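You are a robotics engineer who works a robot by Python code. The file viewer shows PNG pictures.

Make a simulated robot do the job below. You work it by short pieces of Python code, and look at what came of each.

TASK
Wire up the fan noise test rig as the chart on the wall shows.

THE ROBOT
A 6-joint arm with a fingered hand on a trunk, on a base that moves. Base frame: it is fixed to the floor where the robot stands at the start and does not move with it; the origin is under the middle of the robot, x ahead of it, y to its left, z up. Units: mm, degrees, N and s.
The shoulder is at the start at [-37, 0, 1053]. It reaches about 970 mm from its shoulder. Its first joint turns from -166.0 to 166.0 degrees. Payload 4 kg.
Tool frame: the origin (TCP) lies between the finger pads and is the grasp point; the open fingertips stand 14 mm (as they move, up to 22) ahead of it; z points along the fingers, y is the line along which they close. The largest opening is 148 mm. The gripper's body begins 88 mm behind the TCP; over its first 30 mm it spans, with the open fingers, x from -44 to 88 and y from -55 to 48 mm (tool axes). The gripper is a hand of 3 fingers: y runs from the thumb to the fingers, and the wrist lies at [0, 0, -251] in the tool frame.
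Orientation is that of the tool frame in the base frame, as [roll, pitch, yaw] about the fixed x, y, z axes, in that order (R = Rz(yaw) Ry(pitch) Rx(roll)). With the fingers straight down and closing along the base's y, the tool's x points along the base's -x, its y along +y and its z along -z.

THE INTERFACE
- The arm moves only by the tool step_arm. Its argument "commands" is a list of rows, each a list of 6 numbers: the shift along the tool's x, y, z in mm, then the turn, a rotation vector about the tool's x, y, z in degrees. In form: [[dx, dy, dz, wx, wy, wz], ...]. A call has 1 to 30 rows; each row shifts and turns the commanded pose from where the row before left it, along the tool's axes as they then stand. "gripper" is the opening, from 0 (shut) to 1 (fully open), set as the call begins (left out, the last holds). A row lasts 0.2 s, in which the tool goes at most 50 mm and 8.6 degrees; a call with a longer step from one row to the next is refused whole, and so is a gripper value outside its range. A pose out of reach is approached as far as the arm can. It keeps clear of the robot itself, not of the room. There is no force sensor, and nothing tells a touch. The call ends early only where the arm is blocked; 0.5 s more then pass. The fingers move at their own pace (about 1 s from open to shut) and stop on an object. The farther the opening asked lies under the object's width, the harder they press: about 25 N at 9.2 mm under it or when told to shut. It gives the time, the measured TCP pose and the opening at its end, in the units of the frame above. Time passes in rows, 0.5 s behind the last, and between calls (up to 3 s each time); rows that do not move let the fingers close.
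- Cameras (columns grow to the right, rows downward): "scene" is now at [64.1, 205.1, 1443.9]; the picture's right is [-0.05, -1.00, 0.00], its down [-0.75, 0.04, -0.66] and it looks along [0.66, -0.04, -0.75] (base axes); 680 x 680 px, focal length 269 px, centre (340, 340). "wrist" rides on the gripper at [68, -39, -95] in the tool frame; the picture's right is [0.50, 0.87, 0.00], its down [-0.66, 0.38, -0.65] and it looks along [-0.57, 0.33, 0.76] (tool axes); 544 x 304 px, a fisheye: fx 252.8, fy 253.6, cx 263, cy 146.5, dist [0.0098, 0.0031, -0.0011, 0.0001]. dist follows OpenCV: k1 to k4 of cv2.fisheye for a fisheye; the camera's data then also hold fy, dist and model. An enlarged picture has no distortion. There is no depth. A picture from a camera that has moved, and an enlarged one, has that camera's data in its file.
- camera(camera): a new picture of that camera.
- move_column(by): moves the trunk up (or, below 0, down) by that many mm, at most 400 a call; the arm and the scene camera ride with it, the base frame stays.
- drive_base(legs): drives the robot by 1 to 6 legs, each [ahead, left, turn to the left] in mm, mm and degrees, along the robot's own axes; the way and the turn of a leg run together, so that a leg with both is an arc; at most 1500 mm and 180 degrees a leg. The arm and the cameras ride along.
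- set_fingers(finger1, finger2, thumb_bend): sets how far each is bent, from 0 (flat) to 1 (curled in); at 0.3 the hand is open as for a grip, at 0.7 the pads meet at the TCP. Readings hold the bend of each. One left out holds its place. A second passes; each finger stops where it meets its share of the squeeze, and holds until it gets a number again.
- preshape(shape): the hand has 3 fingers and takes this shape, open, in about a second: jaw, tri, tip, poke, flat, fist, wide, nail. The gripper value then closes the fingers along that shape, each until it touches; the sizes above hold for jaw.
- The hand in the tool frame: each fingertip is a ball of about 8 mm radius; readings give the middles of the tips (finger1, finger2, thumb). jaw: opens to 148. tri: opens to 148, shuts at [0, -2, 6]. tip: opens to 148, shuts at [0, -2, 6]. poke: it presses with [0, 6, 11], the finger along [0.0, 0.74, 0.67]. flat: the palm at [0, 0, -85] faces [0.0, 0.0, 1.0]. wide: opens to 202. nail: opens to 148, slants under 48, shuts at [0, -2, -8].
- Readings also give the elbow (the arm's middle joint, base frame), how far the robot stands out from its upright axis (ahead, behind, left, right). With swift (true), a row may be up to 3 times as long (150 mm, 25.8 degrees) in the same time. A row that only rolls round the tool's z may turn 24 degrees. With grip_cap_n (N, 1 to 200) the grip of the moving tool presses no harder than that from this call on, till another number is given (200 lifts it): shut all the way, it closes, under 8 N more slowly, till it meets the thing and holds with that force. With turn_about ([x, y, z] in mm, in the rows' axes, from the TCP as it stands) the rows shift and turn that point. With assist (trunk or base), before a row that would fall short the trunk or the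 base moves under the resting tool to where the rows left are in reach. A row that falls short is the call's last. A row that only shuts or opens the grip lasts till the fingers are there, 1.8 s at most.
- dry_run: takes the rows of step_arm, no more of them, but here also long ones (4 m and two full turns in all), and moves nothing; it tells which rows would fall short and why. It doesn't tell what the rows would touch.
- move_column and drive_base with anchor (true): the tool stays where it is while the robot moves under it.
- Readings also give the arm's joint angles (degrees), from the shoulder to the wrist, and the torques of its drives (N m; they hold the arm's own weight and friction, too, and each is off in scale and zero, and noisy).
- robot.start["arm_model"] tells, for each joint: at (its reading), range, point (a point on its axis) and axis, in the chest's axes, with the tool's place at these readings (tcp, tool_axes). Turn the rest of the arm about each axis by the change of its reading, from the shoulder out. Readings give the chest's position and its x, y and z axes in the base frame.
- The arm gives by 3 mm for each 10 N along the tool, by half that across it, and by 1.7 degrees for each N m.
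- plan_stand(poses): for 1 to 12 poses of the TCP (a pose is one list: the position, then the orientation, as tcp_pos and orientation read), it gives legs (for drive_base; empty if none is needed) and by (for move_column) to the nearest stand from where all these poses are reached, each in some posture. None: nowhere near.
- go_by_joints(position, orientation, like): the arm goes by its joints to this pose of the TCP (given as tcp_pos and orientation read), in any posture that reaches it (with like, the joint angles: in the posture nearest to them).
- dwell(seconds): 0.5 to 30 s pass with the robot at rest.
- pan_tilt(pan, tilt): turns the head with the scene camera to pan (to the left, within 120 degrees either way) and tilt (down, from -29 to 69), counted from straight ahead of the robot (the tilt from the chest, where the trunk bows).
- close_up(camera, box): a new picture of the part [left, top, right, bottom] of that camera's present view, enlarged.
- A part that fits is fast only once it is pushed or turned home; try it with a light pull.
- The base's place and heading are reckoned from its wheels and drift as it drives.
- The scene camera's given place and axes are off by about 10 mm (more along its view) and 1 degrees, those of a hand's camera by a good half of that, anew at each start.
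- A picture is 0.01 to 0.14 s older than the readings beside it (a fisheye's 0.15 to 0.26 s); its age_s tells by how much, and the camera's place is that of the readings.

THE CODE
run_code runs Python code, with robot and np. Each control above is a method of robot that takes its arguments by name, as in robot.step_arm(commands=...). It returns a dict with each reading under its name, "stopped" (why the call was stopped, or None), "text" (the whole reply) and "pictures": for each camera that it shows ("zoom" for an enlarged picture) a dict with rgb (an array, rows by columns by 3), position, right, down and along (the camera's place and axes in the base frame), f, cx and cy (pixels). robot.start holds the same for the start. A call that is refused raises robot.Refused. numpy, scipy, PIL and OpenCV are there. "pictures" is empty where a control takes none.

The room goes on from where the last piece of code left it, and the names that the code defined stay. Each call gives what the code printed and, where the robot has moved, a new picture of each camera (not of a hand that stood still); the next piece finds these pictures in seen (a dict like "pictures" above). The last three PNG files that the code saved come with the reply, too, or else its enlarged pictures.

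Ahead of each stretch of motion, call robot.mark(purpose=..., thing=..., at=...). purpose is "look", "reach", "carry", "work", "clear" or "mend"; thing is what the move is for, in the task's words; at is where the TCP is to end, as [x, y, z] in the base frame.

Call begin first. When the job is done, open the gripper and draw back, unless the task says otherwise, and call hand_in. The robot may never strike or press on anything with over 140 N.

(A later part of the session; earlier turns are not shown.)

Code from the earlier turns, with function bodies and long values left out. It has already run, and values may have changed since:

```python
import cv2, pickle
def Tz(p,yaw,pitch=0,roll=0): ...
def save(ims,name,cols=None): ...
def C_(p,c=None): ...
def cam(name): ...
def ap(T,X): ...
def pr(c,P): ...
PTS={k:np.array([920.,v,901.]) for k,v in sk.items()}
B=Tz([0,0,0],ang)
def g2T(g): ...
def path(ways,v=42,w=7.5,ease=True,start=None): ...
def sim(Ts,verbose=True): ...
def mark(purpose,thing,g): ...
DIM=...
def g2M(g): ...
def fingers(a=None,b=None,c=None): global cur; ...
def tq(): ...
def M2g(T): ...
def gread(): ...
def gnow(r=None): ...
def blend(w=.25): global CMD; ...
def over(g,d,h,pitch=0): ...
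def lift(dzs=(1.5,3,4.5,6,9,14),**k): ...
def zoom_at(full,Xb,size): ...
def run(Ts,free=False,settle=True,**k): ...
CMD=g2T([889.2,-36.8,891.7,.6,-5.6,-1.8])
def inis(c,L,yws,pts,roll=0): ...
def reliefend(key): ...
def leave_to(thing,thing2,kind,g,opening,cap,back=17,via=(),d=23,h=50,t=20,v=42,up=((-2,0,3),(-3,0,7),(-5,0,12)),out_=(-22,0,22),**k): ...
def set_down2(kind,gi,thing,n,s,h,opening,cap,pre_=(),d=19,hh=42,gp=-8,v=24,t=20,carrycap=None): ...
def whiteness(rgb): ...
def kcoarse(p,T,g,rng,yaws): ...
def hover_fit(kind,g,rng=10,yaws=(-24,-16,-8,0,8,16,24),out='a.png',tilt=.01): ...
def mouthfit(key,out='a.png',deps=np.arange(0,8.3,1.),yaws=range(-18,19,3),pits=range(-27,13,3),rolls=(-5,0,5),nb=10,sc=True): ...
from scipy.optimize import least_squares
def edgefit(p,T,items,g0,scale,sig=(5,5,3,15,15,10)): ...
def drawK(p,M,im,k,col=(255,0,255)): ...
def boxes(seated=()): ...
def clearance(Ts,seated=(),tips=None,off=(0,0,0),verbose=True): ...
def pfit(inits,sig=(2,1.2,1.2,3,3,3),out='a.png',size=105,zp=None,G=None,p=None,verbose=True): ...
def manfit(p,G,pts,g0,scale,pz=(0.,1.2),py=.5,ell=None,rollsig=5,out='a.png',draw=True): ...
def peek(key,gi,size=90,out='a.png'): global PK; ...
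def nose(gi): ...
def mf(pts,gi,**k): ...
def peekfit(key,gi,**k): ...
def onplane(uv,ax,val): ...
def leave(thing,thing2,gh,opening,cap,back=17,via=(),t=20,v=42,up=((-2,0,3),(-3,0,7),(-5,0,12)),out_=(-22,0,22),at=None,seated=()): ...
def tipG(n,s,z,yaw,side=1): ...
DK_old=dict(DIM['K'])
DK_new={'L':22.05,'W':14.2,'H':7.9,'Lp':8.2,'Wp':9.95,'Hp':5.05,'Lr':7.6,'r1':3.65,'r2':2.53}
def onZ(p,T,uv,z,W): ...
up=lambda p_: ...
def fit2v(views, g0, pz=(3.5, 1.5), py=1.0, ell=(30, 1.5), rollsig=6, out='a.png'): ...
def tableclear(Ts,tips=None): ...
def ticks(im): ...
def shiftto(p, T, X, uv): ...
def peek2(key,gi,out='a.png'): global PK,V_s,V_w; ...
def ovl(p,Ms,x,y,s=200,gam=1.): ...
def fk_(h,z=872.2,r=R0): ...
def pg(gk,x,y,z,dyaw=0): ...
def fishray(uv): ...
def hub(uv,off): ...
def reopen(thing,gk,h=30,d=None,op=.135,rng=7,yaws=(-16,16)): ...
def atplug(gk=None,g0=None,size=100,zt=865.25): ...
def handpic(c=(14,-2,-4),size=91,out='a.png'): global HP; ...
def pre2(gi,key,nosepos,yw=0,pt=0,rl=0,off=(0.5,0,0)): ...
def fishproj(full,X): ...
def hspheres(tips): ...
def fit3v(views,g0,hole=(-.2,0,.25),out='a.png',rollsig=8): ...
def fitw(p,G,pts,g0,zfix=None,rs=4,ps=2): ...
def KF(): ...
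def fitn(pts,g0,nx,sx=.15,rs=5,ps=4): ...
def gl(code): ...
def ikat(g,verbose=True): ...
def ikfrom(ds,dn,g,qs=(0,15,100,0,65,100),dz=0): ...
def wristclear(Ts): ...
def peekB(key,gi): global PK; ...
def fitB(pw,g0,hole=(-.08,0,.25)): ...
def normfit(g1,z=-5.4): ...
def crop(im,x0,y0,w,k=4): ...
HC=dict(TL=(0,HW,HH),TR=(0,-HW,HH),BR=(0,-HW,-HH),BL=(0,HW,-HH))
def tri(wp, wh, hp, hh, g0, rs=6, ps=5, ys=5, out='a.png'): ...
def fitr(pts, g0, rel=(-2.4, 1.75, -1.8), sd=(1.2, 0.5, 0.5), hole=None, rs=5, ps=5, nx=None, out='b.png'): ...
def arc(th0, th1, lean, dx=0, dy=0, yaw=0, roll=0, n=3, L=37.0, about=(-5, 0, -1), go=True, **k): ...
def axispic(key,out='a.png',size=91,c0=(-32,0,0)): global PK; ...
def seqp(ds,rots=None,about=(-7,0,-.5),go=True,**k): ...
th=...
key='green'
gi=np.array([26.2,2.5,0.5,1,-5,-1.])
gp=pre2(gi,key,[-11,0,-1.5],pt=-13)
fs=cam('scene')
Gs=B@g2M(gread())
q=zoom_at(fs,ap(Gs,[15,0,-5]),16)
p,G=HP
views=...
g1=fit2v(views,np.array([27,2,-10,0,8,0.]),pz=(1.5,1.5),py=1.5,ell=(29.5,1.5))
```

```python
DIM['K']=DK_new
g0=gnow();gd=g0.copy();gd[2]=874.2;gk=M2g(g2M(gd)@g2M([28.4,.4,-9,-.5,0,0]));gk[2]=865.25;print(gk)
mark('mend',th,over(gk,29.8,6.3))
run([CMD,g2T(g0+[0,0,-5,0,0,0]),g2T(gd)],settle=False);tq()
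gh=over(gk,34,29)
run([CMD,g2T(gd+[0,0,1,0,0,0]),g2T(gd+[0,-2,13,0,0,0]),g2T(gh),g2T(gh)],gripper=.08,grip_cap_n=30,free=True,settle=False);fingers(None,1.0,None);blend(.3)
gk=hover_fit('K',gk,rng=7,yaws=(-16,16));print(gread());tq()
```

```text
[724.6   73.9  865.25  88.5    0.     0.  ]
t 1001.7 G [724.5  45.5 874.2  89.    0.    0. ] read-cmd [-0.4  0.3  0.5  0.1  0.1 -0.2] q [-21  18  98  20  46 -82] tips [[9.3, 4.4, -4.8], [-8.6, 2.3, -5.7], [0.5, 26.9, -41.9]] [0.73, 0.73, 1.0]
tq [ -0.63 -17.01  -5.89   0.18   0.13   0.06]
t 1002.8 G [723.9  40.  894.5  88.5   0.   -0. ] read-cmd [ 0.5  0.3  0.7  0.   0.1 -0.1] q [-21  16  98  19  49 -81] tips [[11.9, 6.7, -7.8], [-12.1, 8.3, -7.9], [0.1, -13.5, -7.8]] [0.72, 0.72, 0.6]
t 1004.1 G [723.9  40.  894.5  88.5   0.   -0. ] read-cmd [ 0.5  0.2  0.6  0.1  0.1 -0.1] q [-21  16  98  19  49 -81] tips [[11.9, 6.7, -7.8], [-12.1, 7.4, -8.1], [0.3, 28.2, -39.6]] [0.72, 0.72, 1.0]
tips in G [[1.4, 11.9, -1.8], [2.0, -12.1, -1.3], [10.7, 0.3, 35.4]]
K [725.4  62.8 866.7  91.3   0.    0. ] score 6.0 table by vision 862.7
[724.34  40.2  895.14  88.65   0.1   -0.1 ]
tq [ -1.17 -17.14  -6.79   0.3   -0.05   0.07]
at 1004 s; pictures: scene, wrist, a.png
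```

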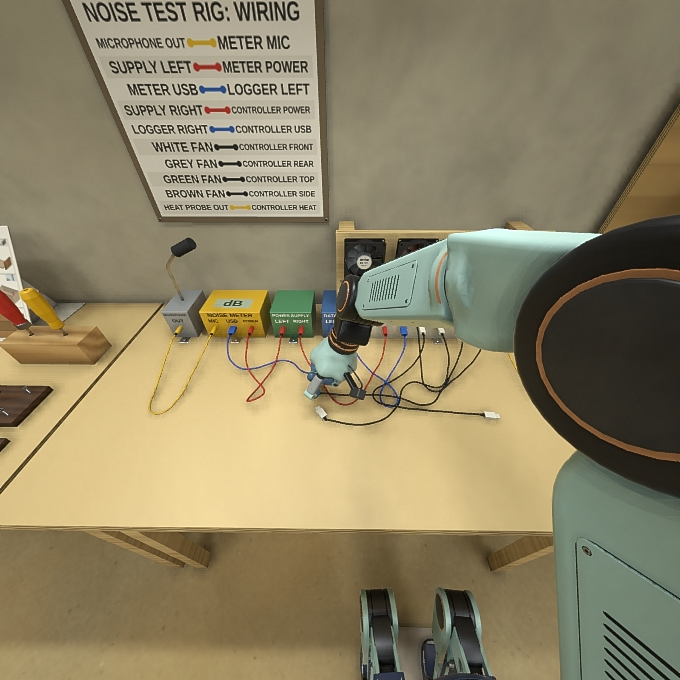

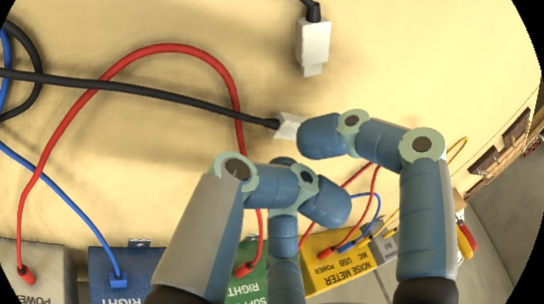

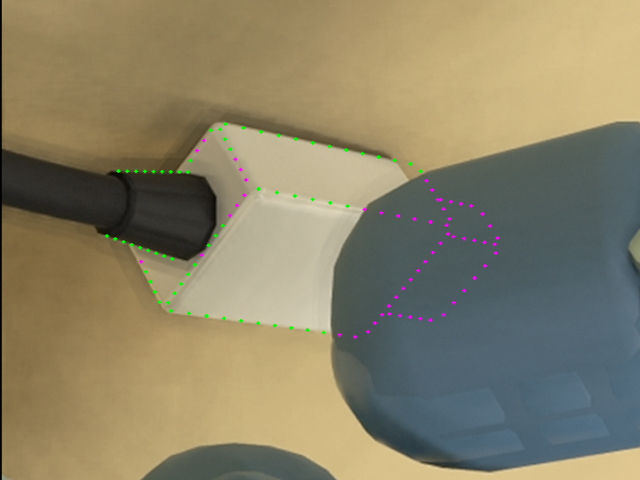

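```python
W=[[724.8,31,884,90,0,0],[724.8,31,875,90,0,0],[724.8,34,872.4,90,0,0],[724.8,38.5,871.9,90,0,0],[724.8,42.5,871.8,90,0,0]]
mark('reach',th,W[-1]);run([CMD]+[g2T(w) for w in W],grip_cap_n=13);tq();print(gread())
handpic((22,0,-4),100)
```

```text
t 1006.0 G [724.8  42.5 871.8  90.    0.    0. ] read-cmd [-1.  -0.2  0.6  0.1  0.1  0.3] q [-21  19  98  20  47 -83] tips [[12.9, 7.0, -7.8], [-12.1, 7.4, -8.1], [0.0, 26.8, -41.9]] [0.72, 0.72, 1.0]
tq [ -1.2  -17.61  -6.37   0.35  -0.03   0.04]
[723.83  42.29 872.44  90.05   0.1    0.3 ]
at 1006 s; pictures: scene, wrist, a.png
```

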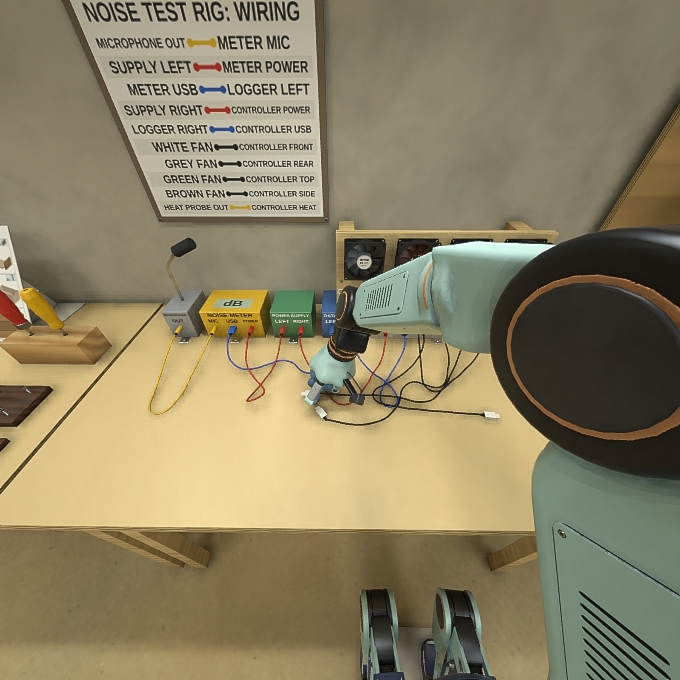

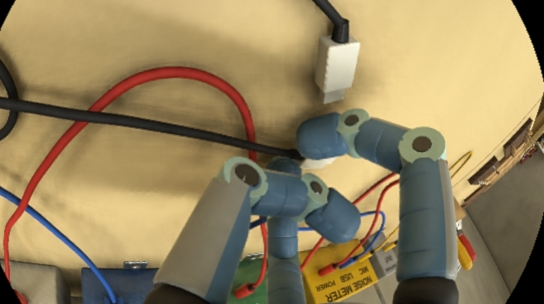

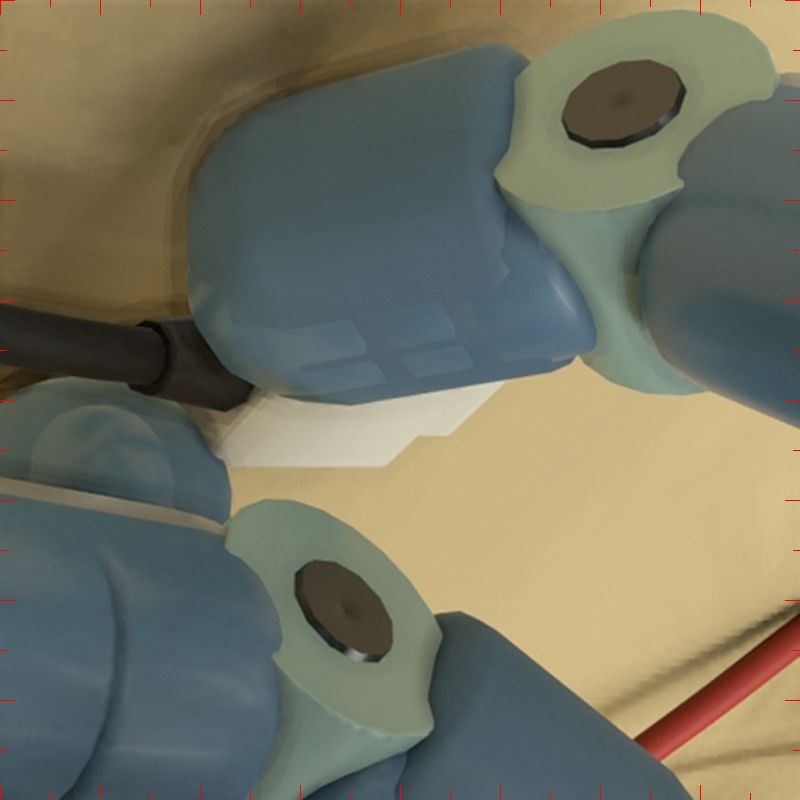

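```python
fingers(.965,None,.965);tq()
handpic((22,0,-4),100)
```

```text
t 1007.0 G [724.8  42.5 871.8  90.    0.    0. ] read-cmd [-1.  -0.2  0.6  0.1  0.1  0.3] q [-21  19  98  20  47 -83] tips [[7.9, 3.1, -11.1], [-8.6, 3.1, -10.5], [-0.2, 27.5, -43.2]] [0.75, 0.75, 1.0]
tips in G [[-3.1, 7.9, 0.0], [-2.9, -8.6, -0.5], [8.8, -0.2, 38.6]]
tq [ -1.4  -17.65  -6.63   0.31  -0.01   0.07]
at 1007 s; pictures: scene, wrist, a.png
```

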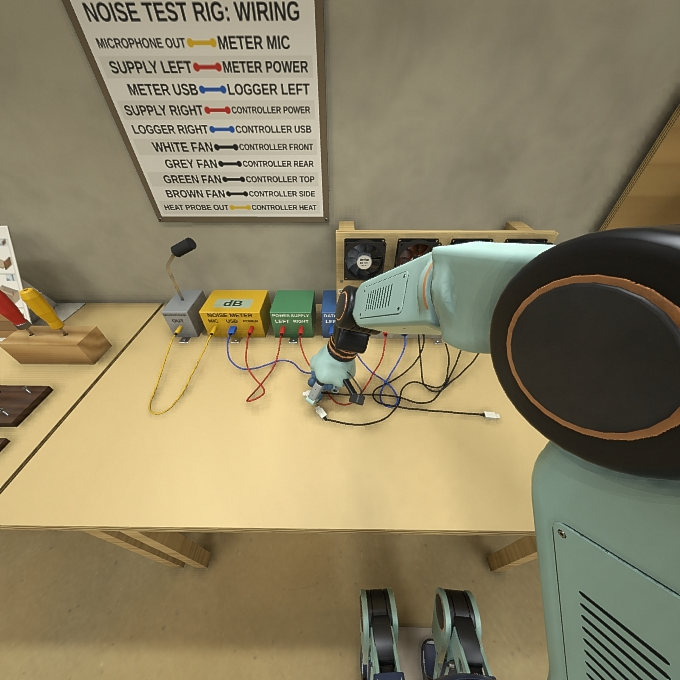

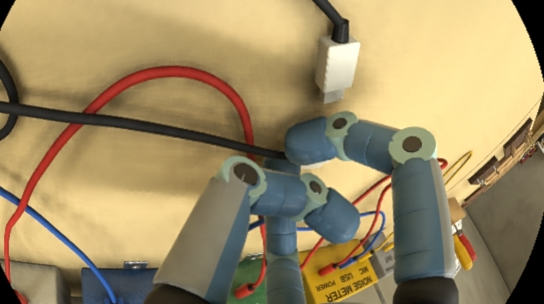

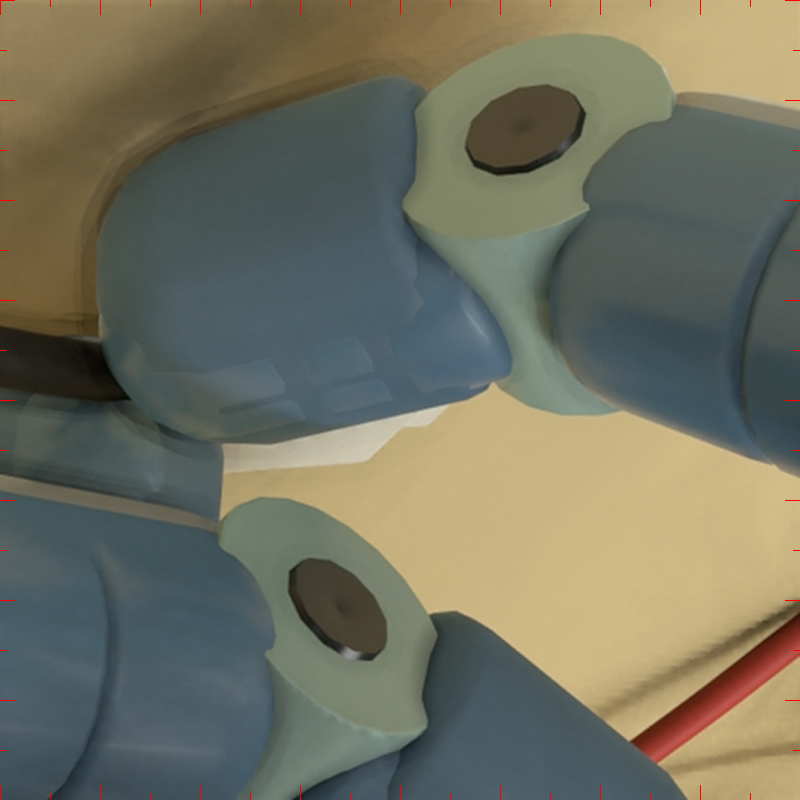

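```python
DIM['K']=DK_old
g0=gnow();mark('carry',th,gp)
W=[g0+[0,0,-.3,0,5,0],g0+[0,0,1.5,0,5,0],g0+[0,0,6,0,3,0],g0+[0,-1,14,0,1,0],g0+[0,-2,26,0,0,0]]
run([CMD]+[g2T(w) for w in W],grip_cap_n=22);tq()
handpic((22,0,-4),100,'b.png')
fs=cam('scene');Gs=B@g2M(gread());q=zoom_at(fs,ap(Gs,[15,0,-5]),16);save([ticks(up(HP[0])),ticks(up(q))],'a.png')
```

```text
t 1008.5 G [724.8  40.5 897.8  90.    0.    0. ] read-cmd [-0.3  0.1  0.   0.1  0.  -0.1] q [-21  16  98  19  50 -82] tips [[8.2, 3.3, -10.9], [-8.6, 3.1, -10.5], [0.1, 27.3, -42.2]] [0.75, 0.75, 1.0]
tq [ -1.03 -16.82  -7.07   0.32   0.05   0.04]
at 1009 s; pictures: scene, wrist, b.png, a.png
```

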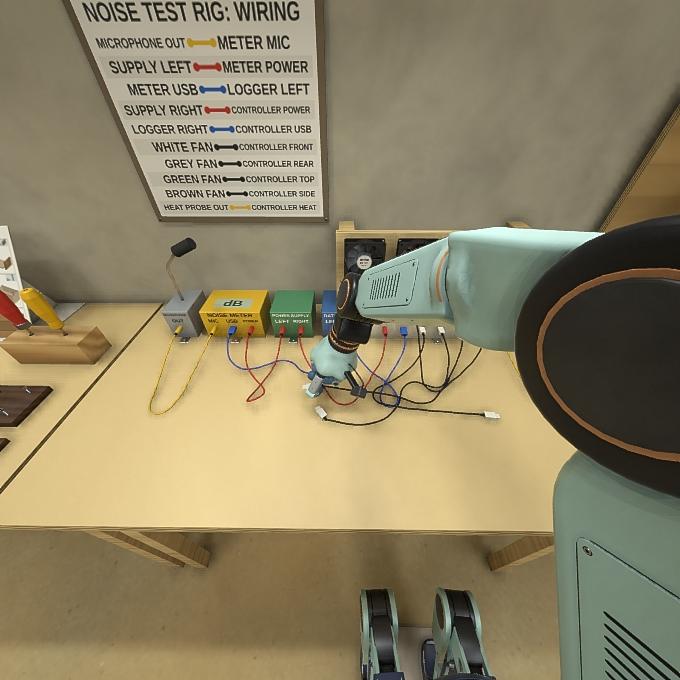

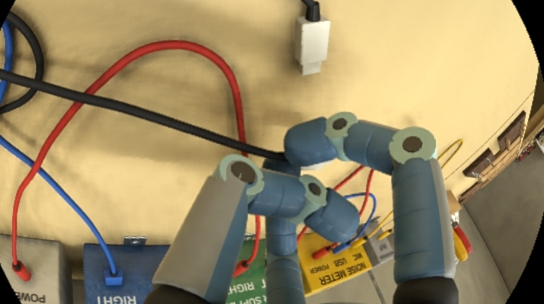

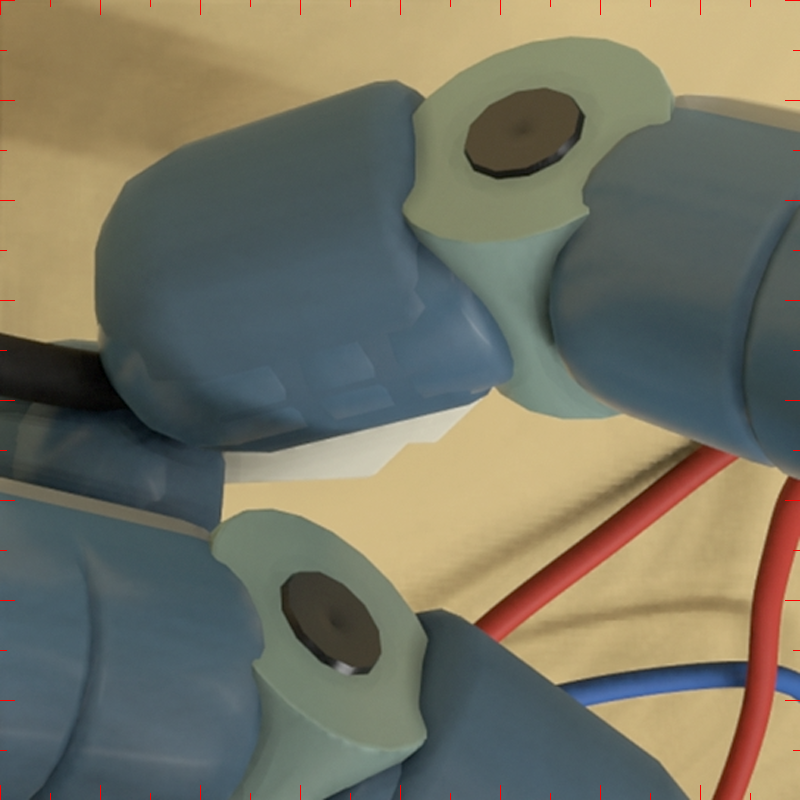

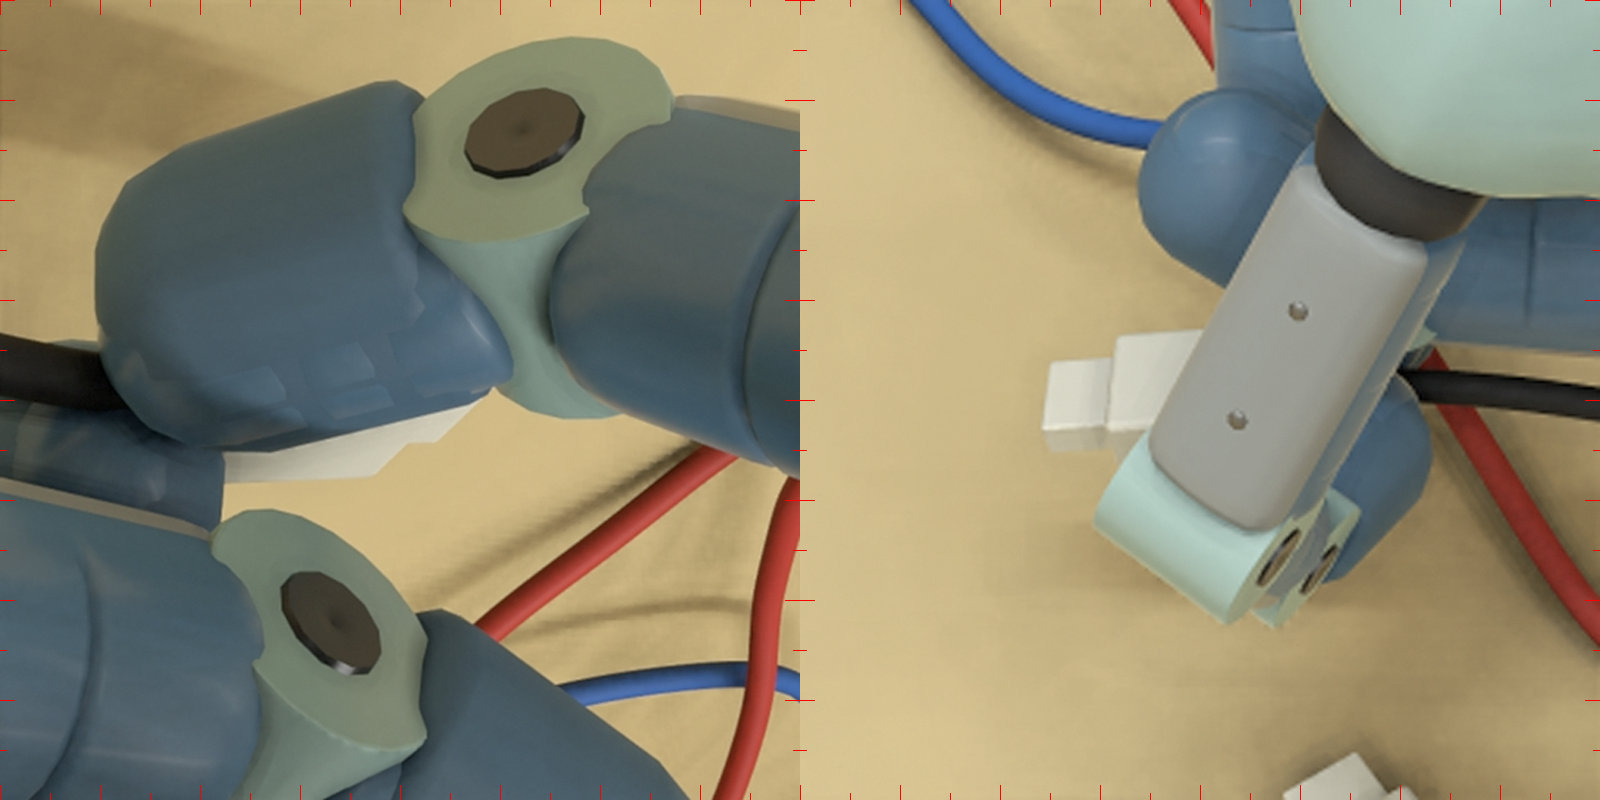

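```python
p,G=HP
wv=[('FR',(376,476)),('PR',(438,441.5)),('right',(226,484)),('pright',(412,443)),('pfront',(476,403)),('front',(400,451))]
views=[(p,G,wv,.1,1.5),(q,Gs,[('PR',(250,362)),('PL',(242,429)),('FR',(316,336)),('FL',(308,429)),('right',(402,330)),('PLb',(250,452))],3.0,1.2)]
g1=fit2v(views,np.array([26,2,-4,0,6,0.]),pz=(1.,1.5),py=1.5,ell=(29.5,1.5));print(ap(g2M(g1),[-29,0,0]))
r=ap(g2M(g1),[-29,0,0]);ray=g1[:3]-np.array([-86.9,68.3,65.5]);gi=g1.copy();gi[:3]+=ray*(1.75-r[1])/ray[1];print(gi,ap(g2M(gi),[-29,0,0]))
for th_ in(4,6,8,10):
    g=pre2(gi,key,[2.5,0,0],pt=-th_);print(th_,g.round(1),end=' ');clearance([g2T(g)]);wristclear([g2T(g)])
gp=pre2(gi,key,[-11,0,-1.5],pt=-7)
ways=[[712,10,965,86],[700,-110,1040,66],[700,-260,1060,35],[740,-380,1045,10,-5],[830,-422,1005,0,-11],gp]
Ts=path(ways,v=40,w=7.5);sim(Ts);clearance(Ts,('brown',));wristclear(Ts)
g=pre2(gi,key,[14,0,0]);g[4]=-33;ikat(g)
```

```text
g [27.4 -0.6 -6.2 -0.7  8.8 -1.3] sd [1.  0.6 0.6 0.5 0.4 0.8] nose sd [1.   0.64 0.59] shift [ 0.  -0.   2.8  0. ] res 2.9 [[-30.9, 8.4, 1.6], [-30.7, -8.4, 0.8]]
[-1.25 -0.26 -1.78]
[24.08  1.38 -4.12 -0.74  8.78 -1.33] [-4.58  1.75  0.31]
4 [ 924.3 -423.5  992.1    0.6  -12.8    1.2] {'board': (17.4, 0, 19), 'fan_white': (17.4, 0, 9), 'fan_green': (-1.9, 0, 9)}
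wrist {'board': (33.9, 0, 0), 'fan_green': (8.9, 0, 0)}
6 [ 924.4 -423.5  991.     0.6  -14.8    1.2] {'board': (18.0, 0, 19), 'fan_white': (18.1, 0, 9), 'fan_green': (-0.0, 0, 9)}
wrist {'board': (36.0, 0, 0), 'fan_green': (11.0, 0, 0)}
8 [ 924.5 -423.5  989.8    0.6  -16.8    1.1] {'board': (18.6, 0, 19), 'fan_white': (18.9, 0, 9), 'fan_green': (1.9, 0, 9)}
wrist {'board': (38.1, 0, 0), 'fan_green': (13.1, 0, 0)}
10 [ 924.7 -423.5  988.7    0.6  -18.8    1.1] {'board': (19.1, 0, 19), 'fan_white': (19.8, 0, 9), 'fan_green': (3.8, 0, 9)}
wrist {'fan_green': (15.1, 0, 0)}
sim ok True n 19 end [ 24.  22.  79.  31.  39. -42.   0.] min [-21.  -8.  79.  18.  39. -82.   0.] max [ 29.  22. 103.  31.  63. -42.   0.] min|J6| 39.0 maxstep [5. 5. 6. 2. 5. 4.]
{'fan_green': (13.6, 19, 9)}
wrist {'fan_green': (25.6, 19, 0)}
[ 936. -423.  994.    1.  -33.    1.] True [ 25.  21.  88.  72.  26. -81.   0.]
at 1009 s; pictures: a.png
```

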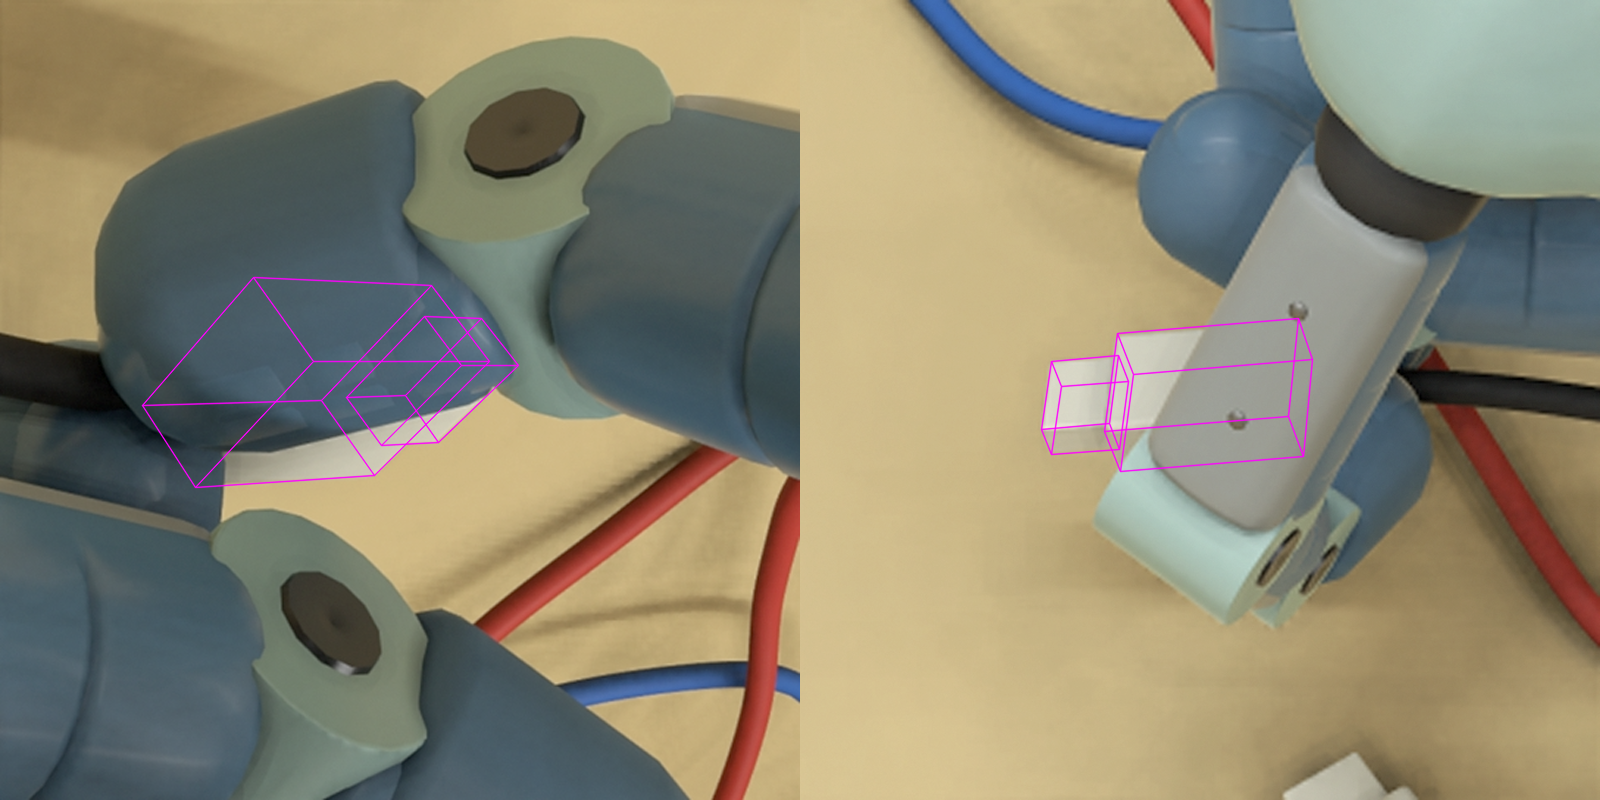

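```python
gi=np.array([24.8,1.0,-4.5,-.7,8.8,-1.3]);gp=pre2(gi,key,[-11.5,0,-2],pt=-7)
ways[-1]=gp;Ts=path(ways,v=38,w=7.5)
q0b=zoom_at(fs,ap(B,PTS[key]+[-8,2,0]),16)
mark('carry',th,gp);run(Ts,free=True);tq()
peek2(key,gi)
```

```text
t 1013.2 G [ 909.4 -423.3  988.7    0.5  -15.8    1.2] read-cmd [-0.7 -0.6  0.4 -0.2  0.1  0.1] q [ 24  21  79  31  39 -42] tips [[8.2, 3.3, -10.9], [-8.6, 3.1, -10.5], [0.1, 27.3, -42.2]] [0.75, 0.75, 1.0]
tq [  1.   -20.05  -7.86   0.28  -0.45   0.07]
Traceback (most recent call last):
  File "code675", line 5, in <module>
    peek2(key,gi)
    ~~~~~^^^^^^^^
  File "code447", line 4, in peek2
    full,E,fd=locE(key,verbose=False);G=Gof(full);GB=E@inv(B)@G;p=zoom_at(full,ap(G@g2M(gi),[-3,-3,0]),91);PK=dict(p=p,G=G,GB=GB,key=key,full=full,E=E)
              ~~~~^^^^^^^^^^^^^^^^^^^
  File "code73", line 4, in locE
    return full,(camfix(fd,verbose) if fd else np.eye(4)),fd
                 ~~~~~~^^^^^^^^^^^^
  File "code72", line 44, in camfix
    ds=np.array([Bi[:3,:3]@ray(c,*found[k][1])[1] for k,c in zip(ks,cs_)]);X=np.array([PTS[k] if k in PTS else found[k][2] for k in ks]);sg=np.array([.07 if k in PTS else .2 for k in ks])
                           ~~~^^^^^^^^^^^^^^^^
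TypeError: 'numpy.ndarray' object is not callable
at 1013 s; pictures: scene, wrist, 5384_zoom.png, 5385_zoom.png, 5386_zoom.png
```

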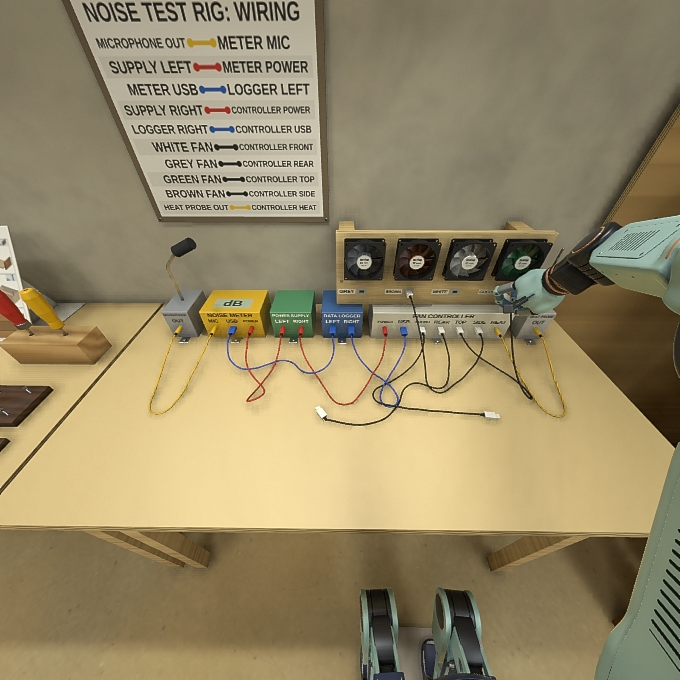

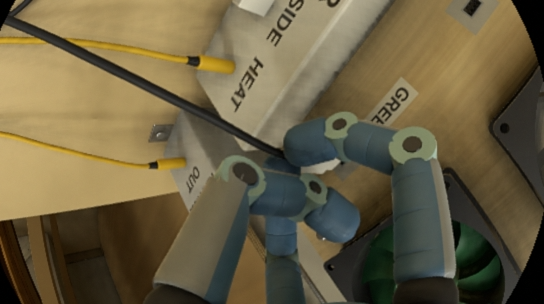

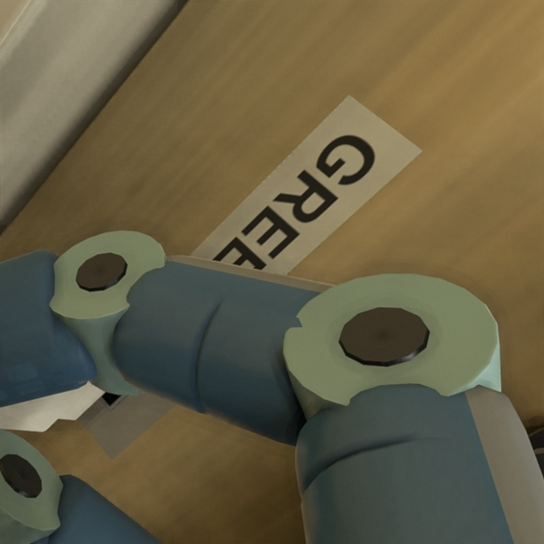

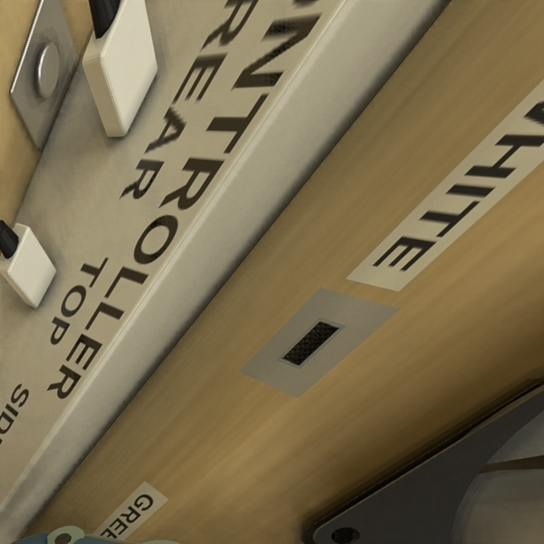

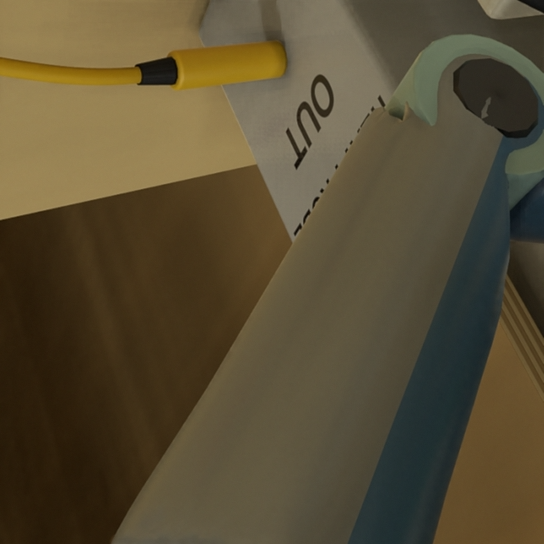

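```python
def ray(p,u,v):
    if p.get('model')=='fisheye':
        K=np.array([[p['f'],0,p['cx']],[0,p['fy'],p['cy']],[0,0,1.]])
        xy=cv2.fisheye.undistortPoints(np.array([[[u,v]]],float),K,np.array(p['dist'],float))[0,0]
    else:
        xy=((u-p['cx'])/p['f'],(v-p['cy'])/p['f'])
    d=xy[0]*np.array(p['right'])+xy[1]*np.array(p['down'])+np.array(p['along'])
    return np.array(p['position'],float),d/np.linalg.norm(d)
peek2(key,gi)
fs=cam('scene');qb=zoom_at(fs,ap(B,PTS['brown']+[-8,2,0]),16)
save([crop(up(qb),300,280,260,3),crop(up(PK['p']),370,300,195)],'c.png')
```

```text
nose [-11.84  -1.42  -2.43] ypr [-0.4 -6.9  0. ] G [-45.   -2.5  -5.8] tips [[-47.7, 5.7, -6.5], [-47.5, -11.1, -7.3]]
at 1013 s; pictures: a.png, b.png, c.png
```

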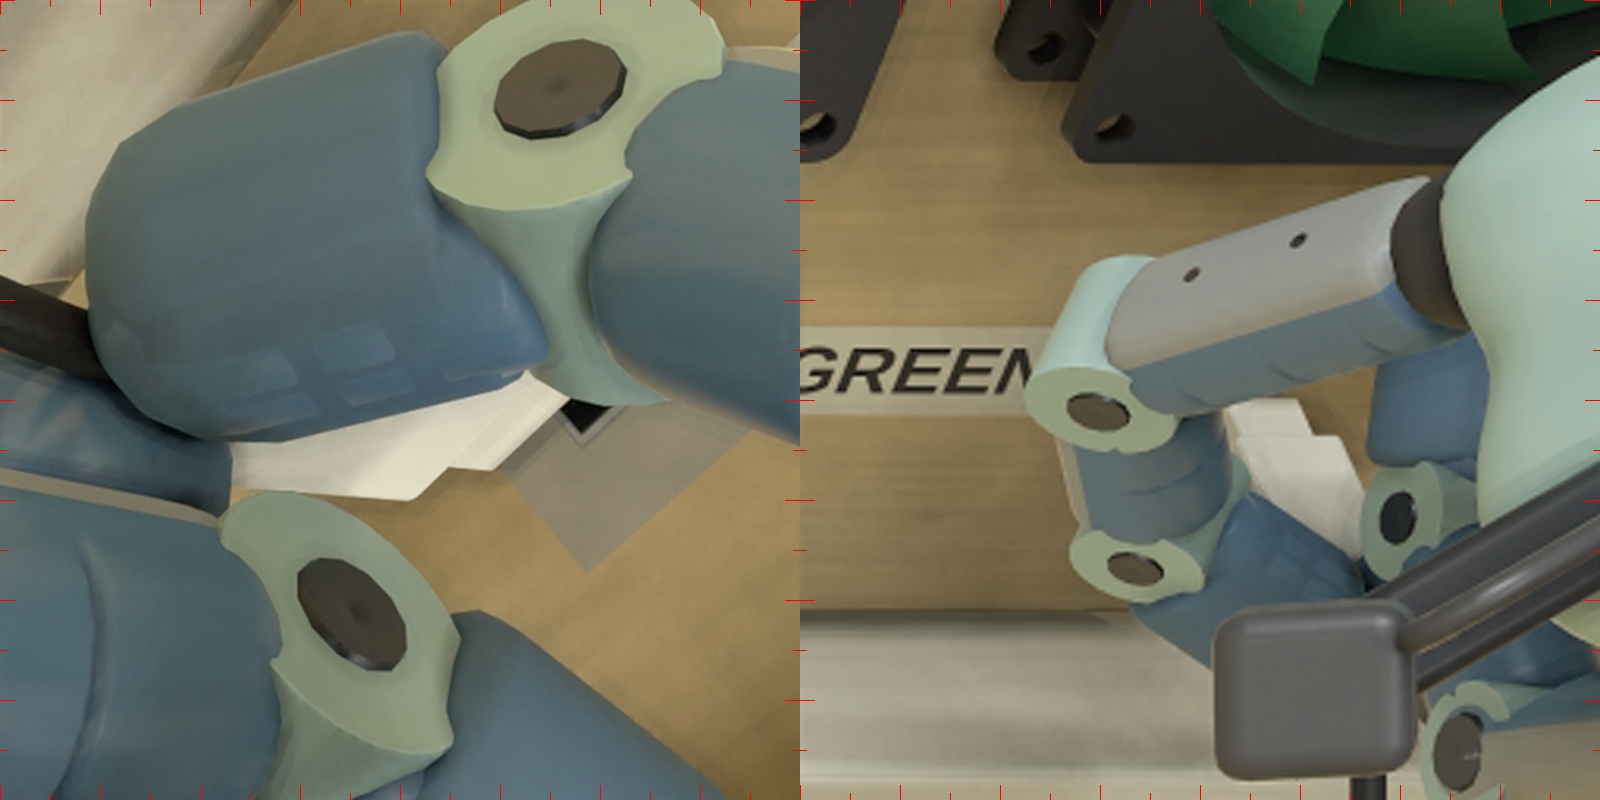

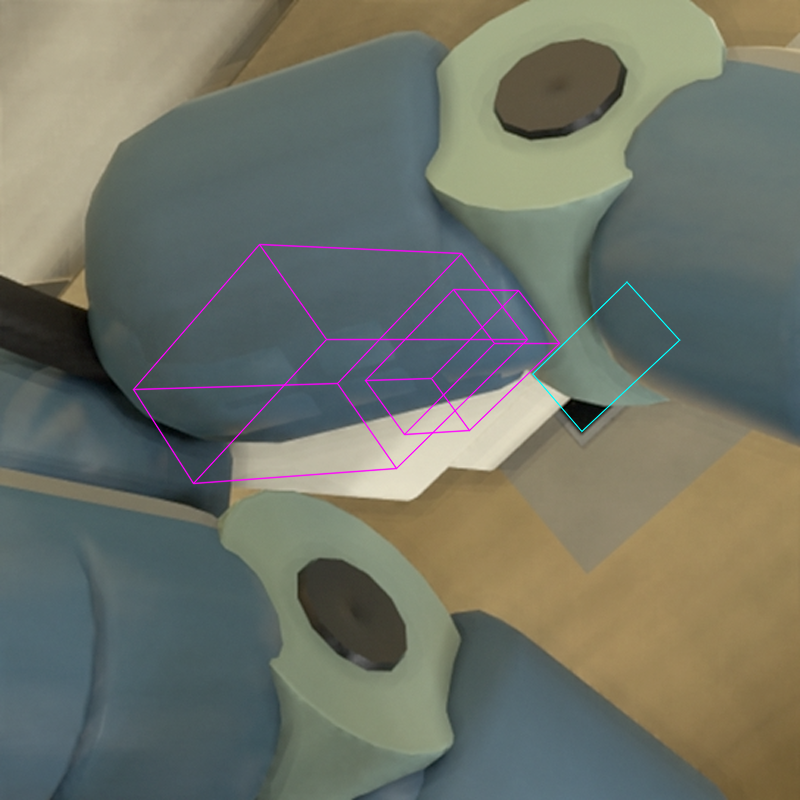

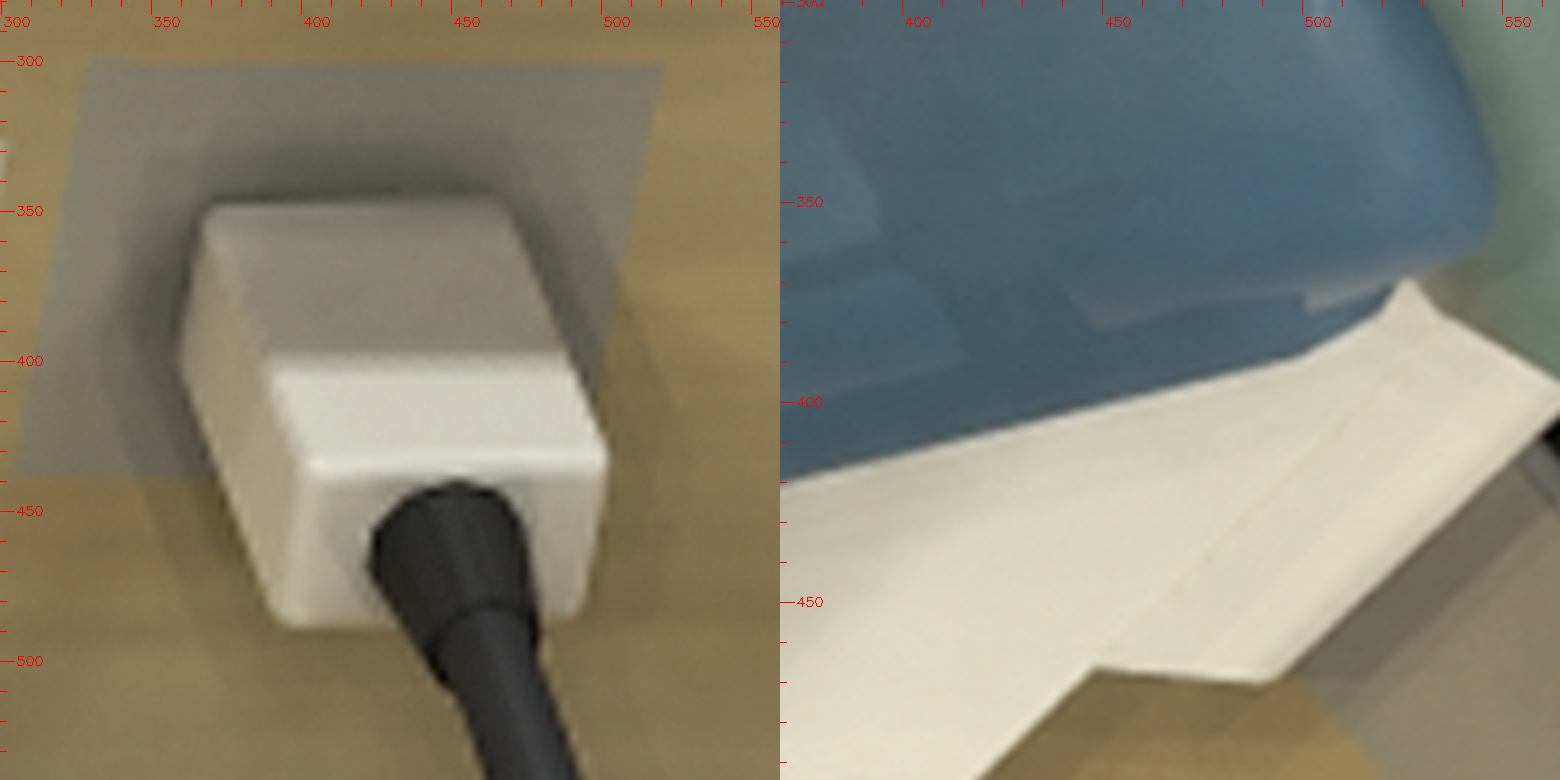

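```python
qw=zoom_at(fs,ap(B,PTS['white']+[-8,2,0]),16);qg=zoom_at(fs,ap(B,PTS['grey']+[-8,2,0]),16)
save([crop(up(qw),320,290,200),crop(up(qg),320,290,200),crop(up(q0b),320,290,200),crop(up(PK['q']),400,360,200)],'a.png',2)
```

```text
at 1013 s; pictures: a.png
```

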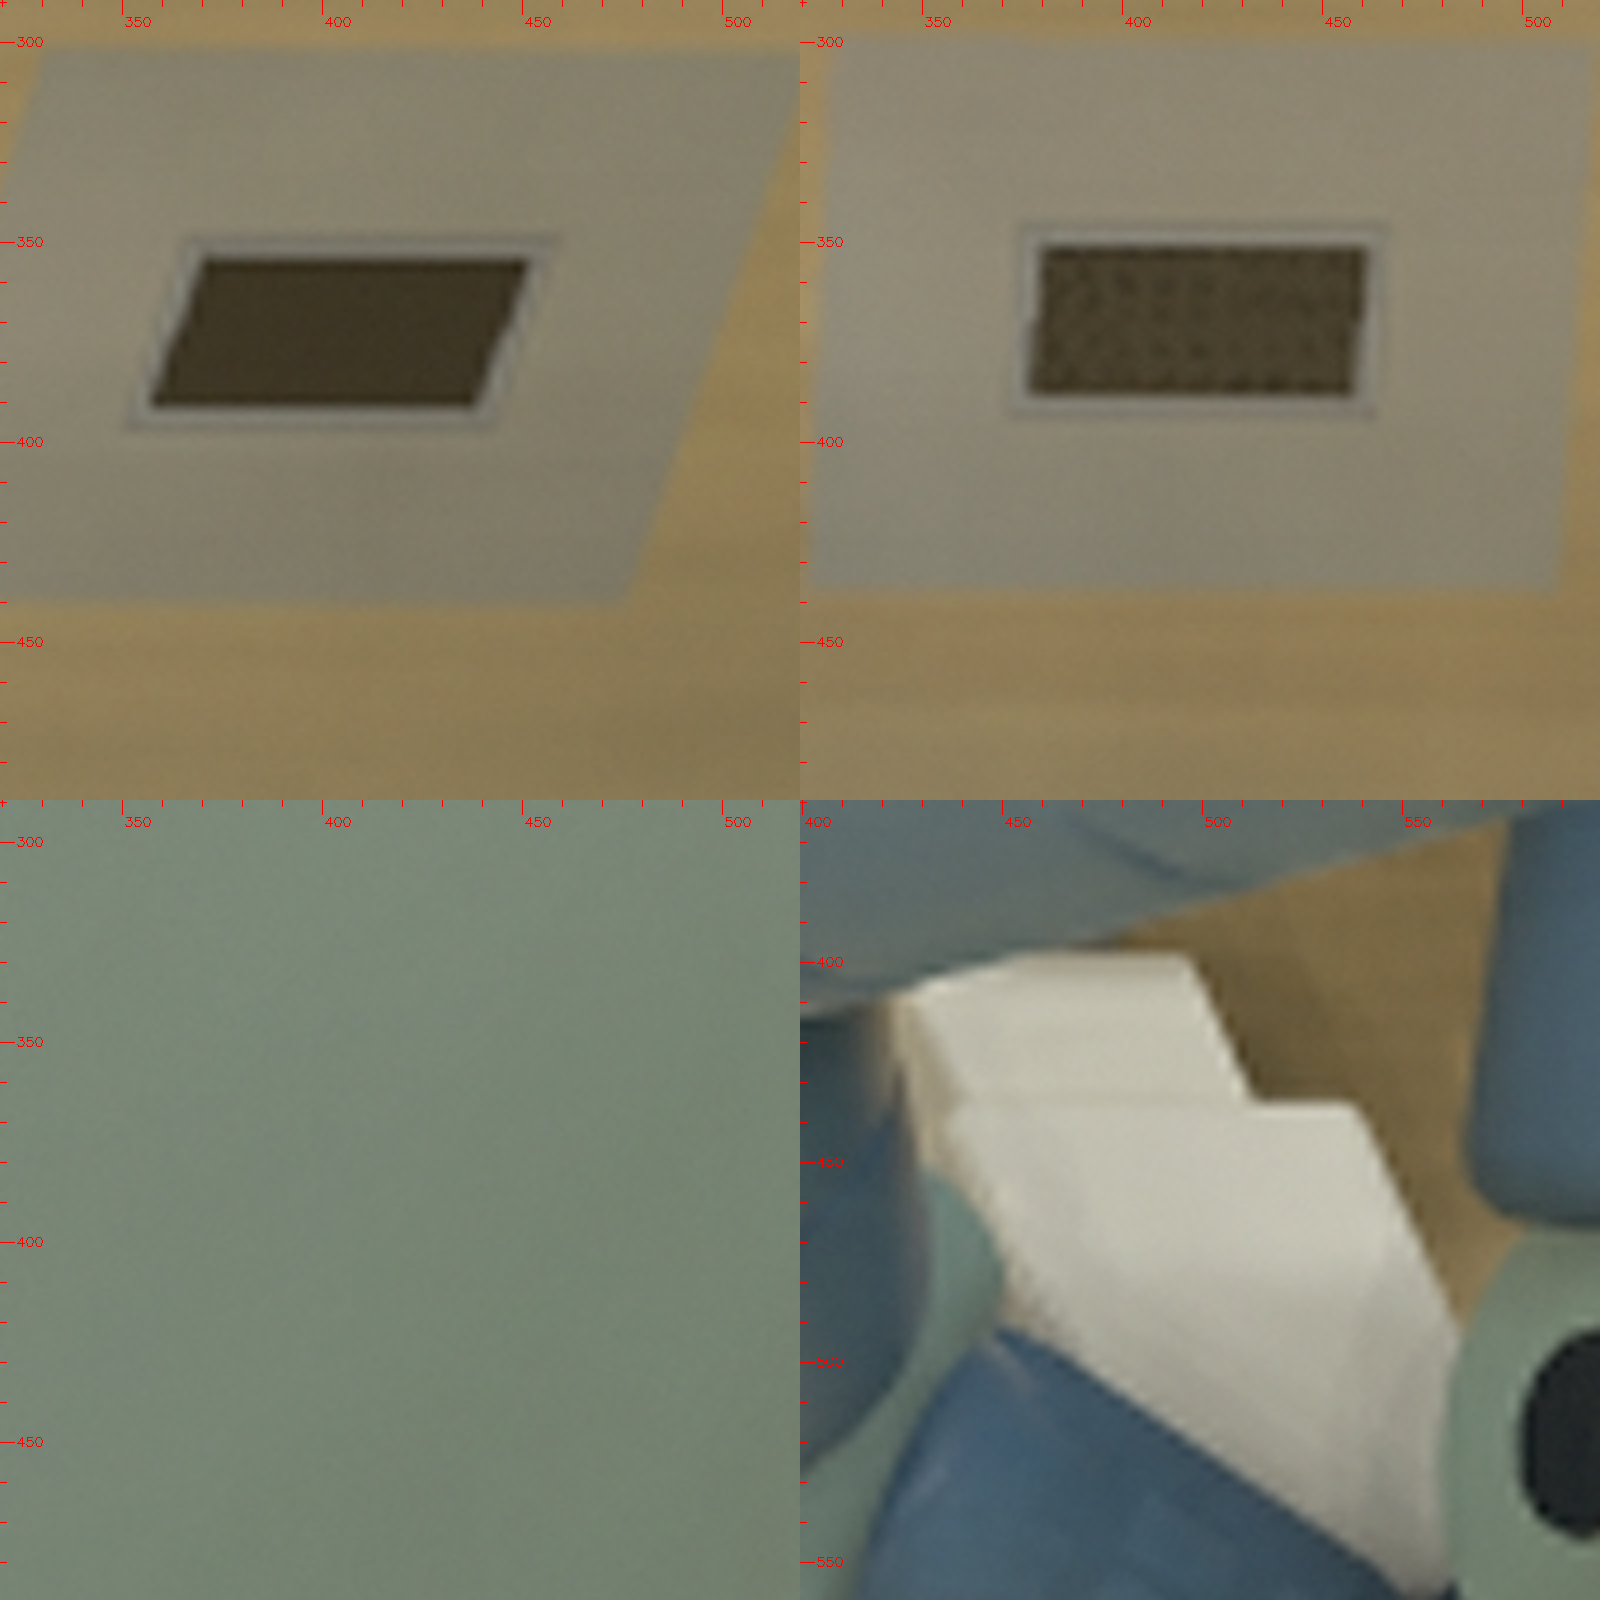

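```python
def hshift(p,key_,hs):
    c=C_(p);k=800/p['rgb'].shape[0];T=B@Tz(PTS[key_],0)
    s=least_squares(lambda a:np.concatenate([pr(c,ap(T,HC[n])+a[0]*c['right']+a[1]*c['down'])*k-np.array(uv,float) for n,uv in hs]),[0.,0.]);print(key_,s.x.round(2),s.fun.round(1));return s.x
sg_=hshift(qg,'grey',[('TL',(379.5,351)),('TR',(462,351)),('BR',(458,388.5)),('BL',(376,388.5))])
sw_=hshift(qw,'white',[('TL',(370.5,354)),('TR',(452.5,354)),('BR',(438.5,391.5)),('BL',(356.5,391.5))])
HS={'grey':sg_,'white':sw_,'green':sw_+(sw_-sg_)*.5}
def hholes(key_):
    p=PK['q'];c=C_(p);k=800/p['rgb'].shape[0];T=B@Tz(PTS[key_],0);a=HS[key_]
    return [(n,tuple(pr(c,ap(T,HC[n])+a[0]*c['right']+a[1]*c['down'])*k)) for n in('TL','TR','BR')]
print(HS,hholes('green'))
wp=[('PR',(492.5,471)),('FR',(414,501)),('pright',(449,466.5)),('right',(233,487)),('front',(430,483)),('front',(520,394)),('pfront',(567,400))]
hp=[('PR',(496.5,398)),('FR',(538.5,435.5)),('pfront',(460,397.5)),('right',(564,493)),('front',(450,435)),('pright',(512,434)),('pleft',(432,415)),('left',(452,466))]
g1=tri(wp,[('TR',(582,433))],hp,hholes('green'),np.array([26,2,-1,0,0,-1.]));print(ap(g2M(g1),[-29,0,0]))
```

```text
grey [1.01 0.27] [ 1.   0.1 -2.5  0.3 -0.9 -0.   2.4 -0.3]
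white [1.05 0.5 ] [ 0.4  0.  -2.1  0.3 -0.6 -0.   2.3 -0.3]
{'grey': array([1.01, 0.27]), 'white': array([1.05, 0.5 ]), 'green': array([1.06, 0.62])} [('TL', (np.float64(365.0418189054354), np.float64(353.71189700560456))), ('TR', (np.float64(444.7682806693293), np.float64(353.9446504485991))), ('BR', (np.float64(427.1759070823951), np.float64(391.2049868768637)))]
shift [0.05 0.09] res [0. 0.]
shift [1.06 0.62] res [-0. -0. -0. -0. -0. -0.]
gi [26.7 -0.1 -2.8  0.   2.2 -0.5] sd [0.2 0.1 0.1 0.4 0.3 0.3] res [ 0.9 -0.7 -1.4 -3.2 -1.  -1.3  2.4 -0.8 -1.8  0.1  0.1 -0.8 -0.   0.3 -1.7 -0.6 -2.3 -0.2  3.9  0.   0.4  0.1  0.2 -0.3 -0.3] [[-29.7, 8.3, 1.7], [-29.7, -8.5, 1.1]]
nose [-10.58  -2.45   0.61] ypr [  0.2 -13.5   0.7] G [-45.   -2.5  -5.8] tips [[-47.7, 5.7, -6.5], [-47.5, -11.1, -7.3]]
[-2.24 -0.08 -1.7 ]
at 1013 s; pictures: a.png
```

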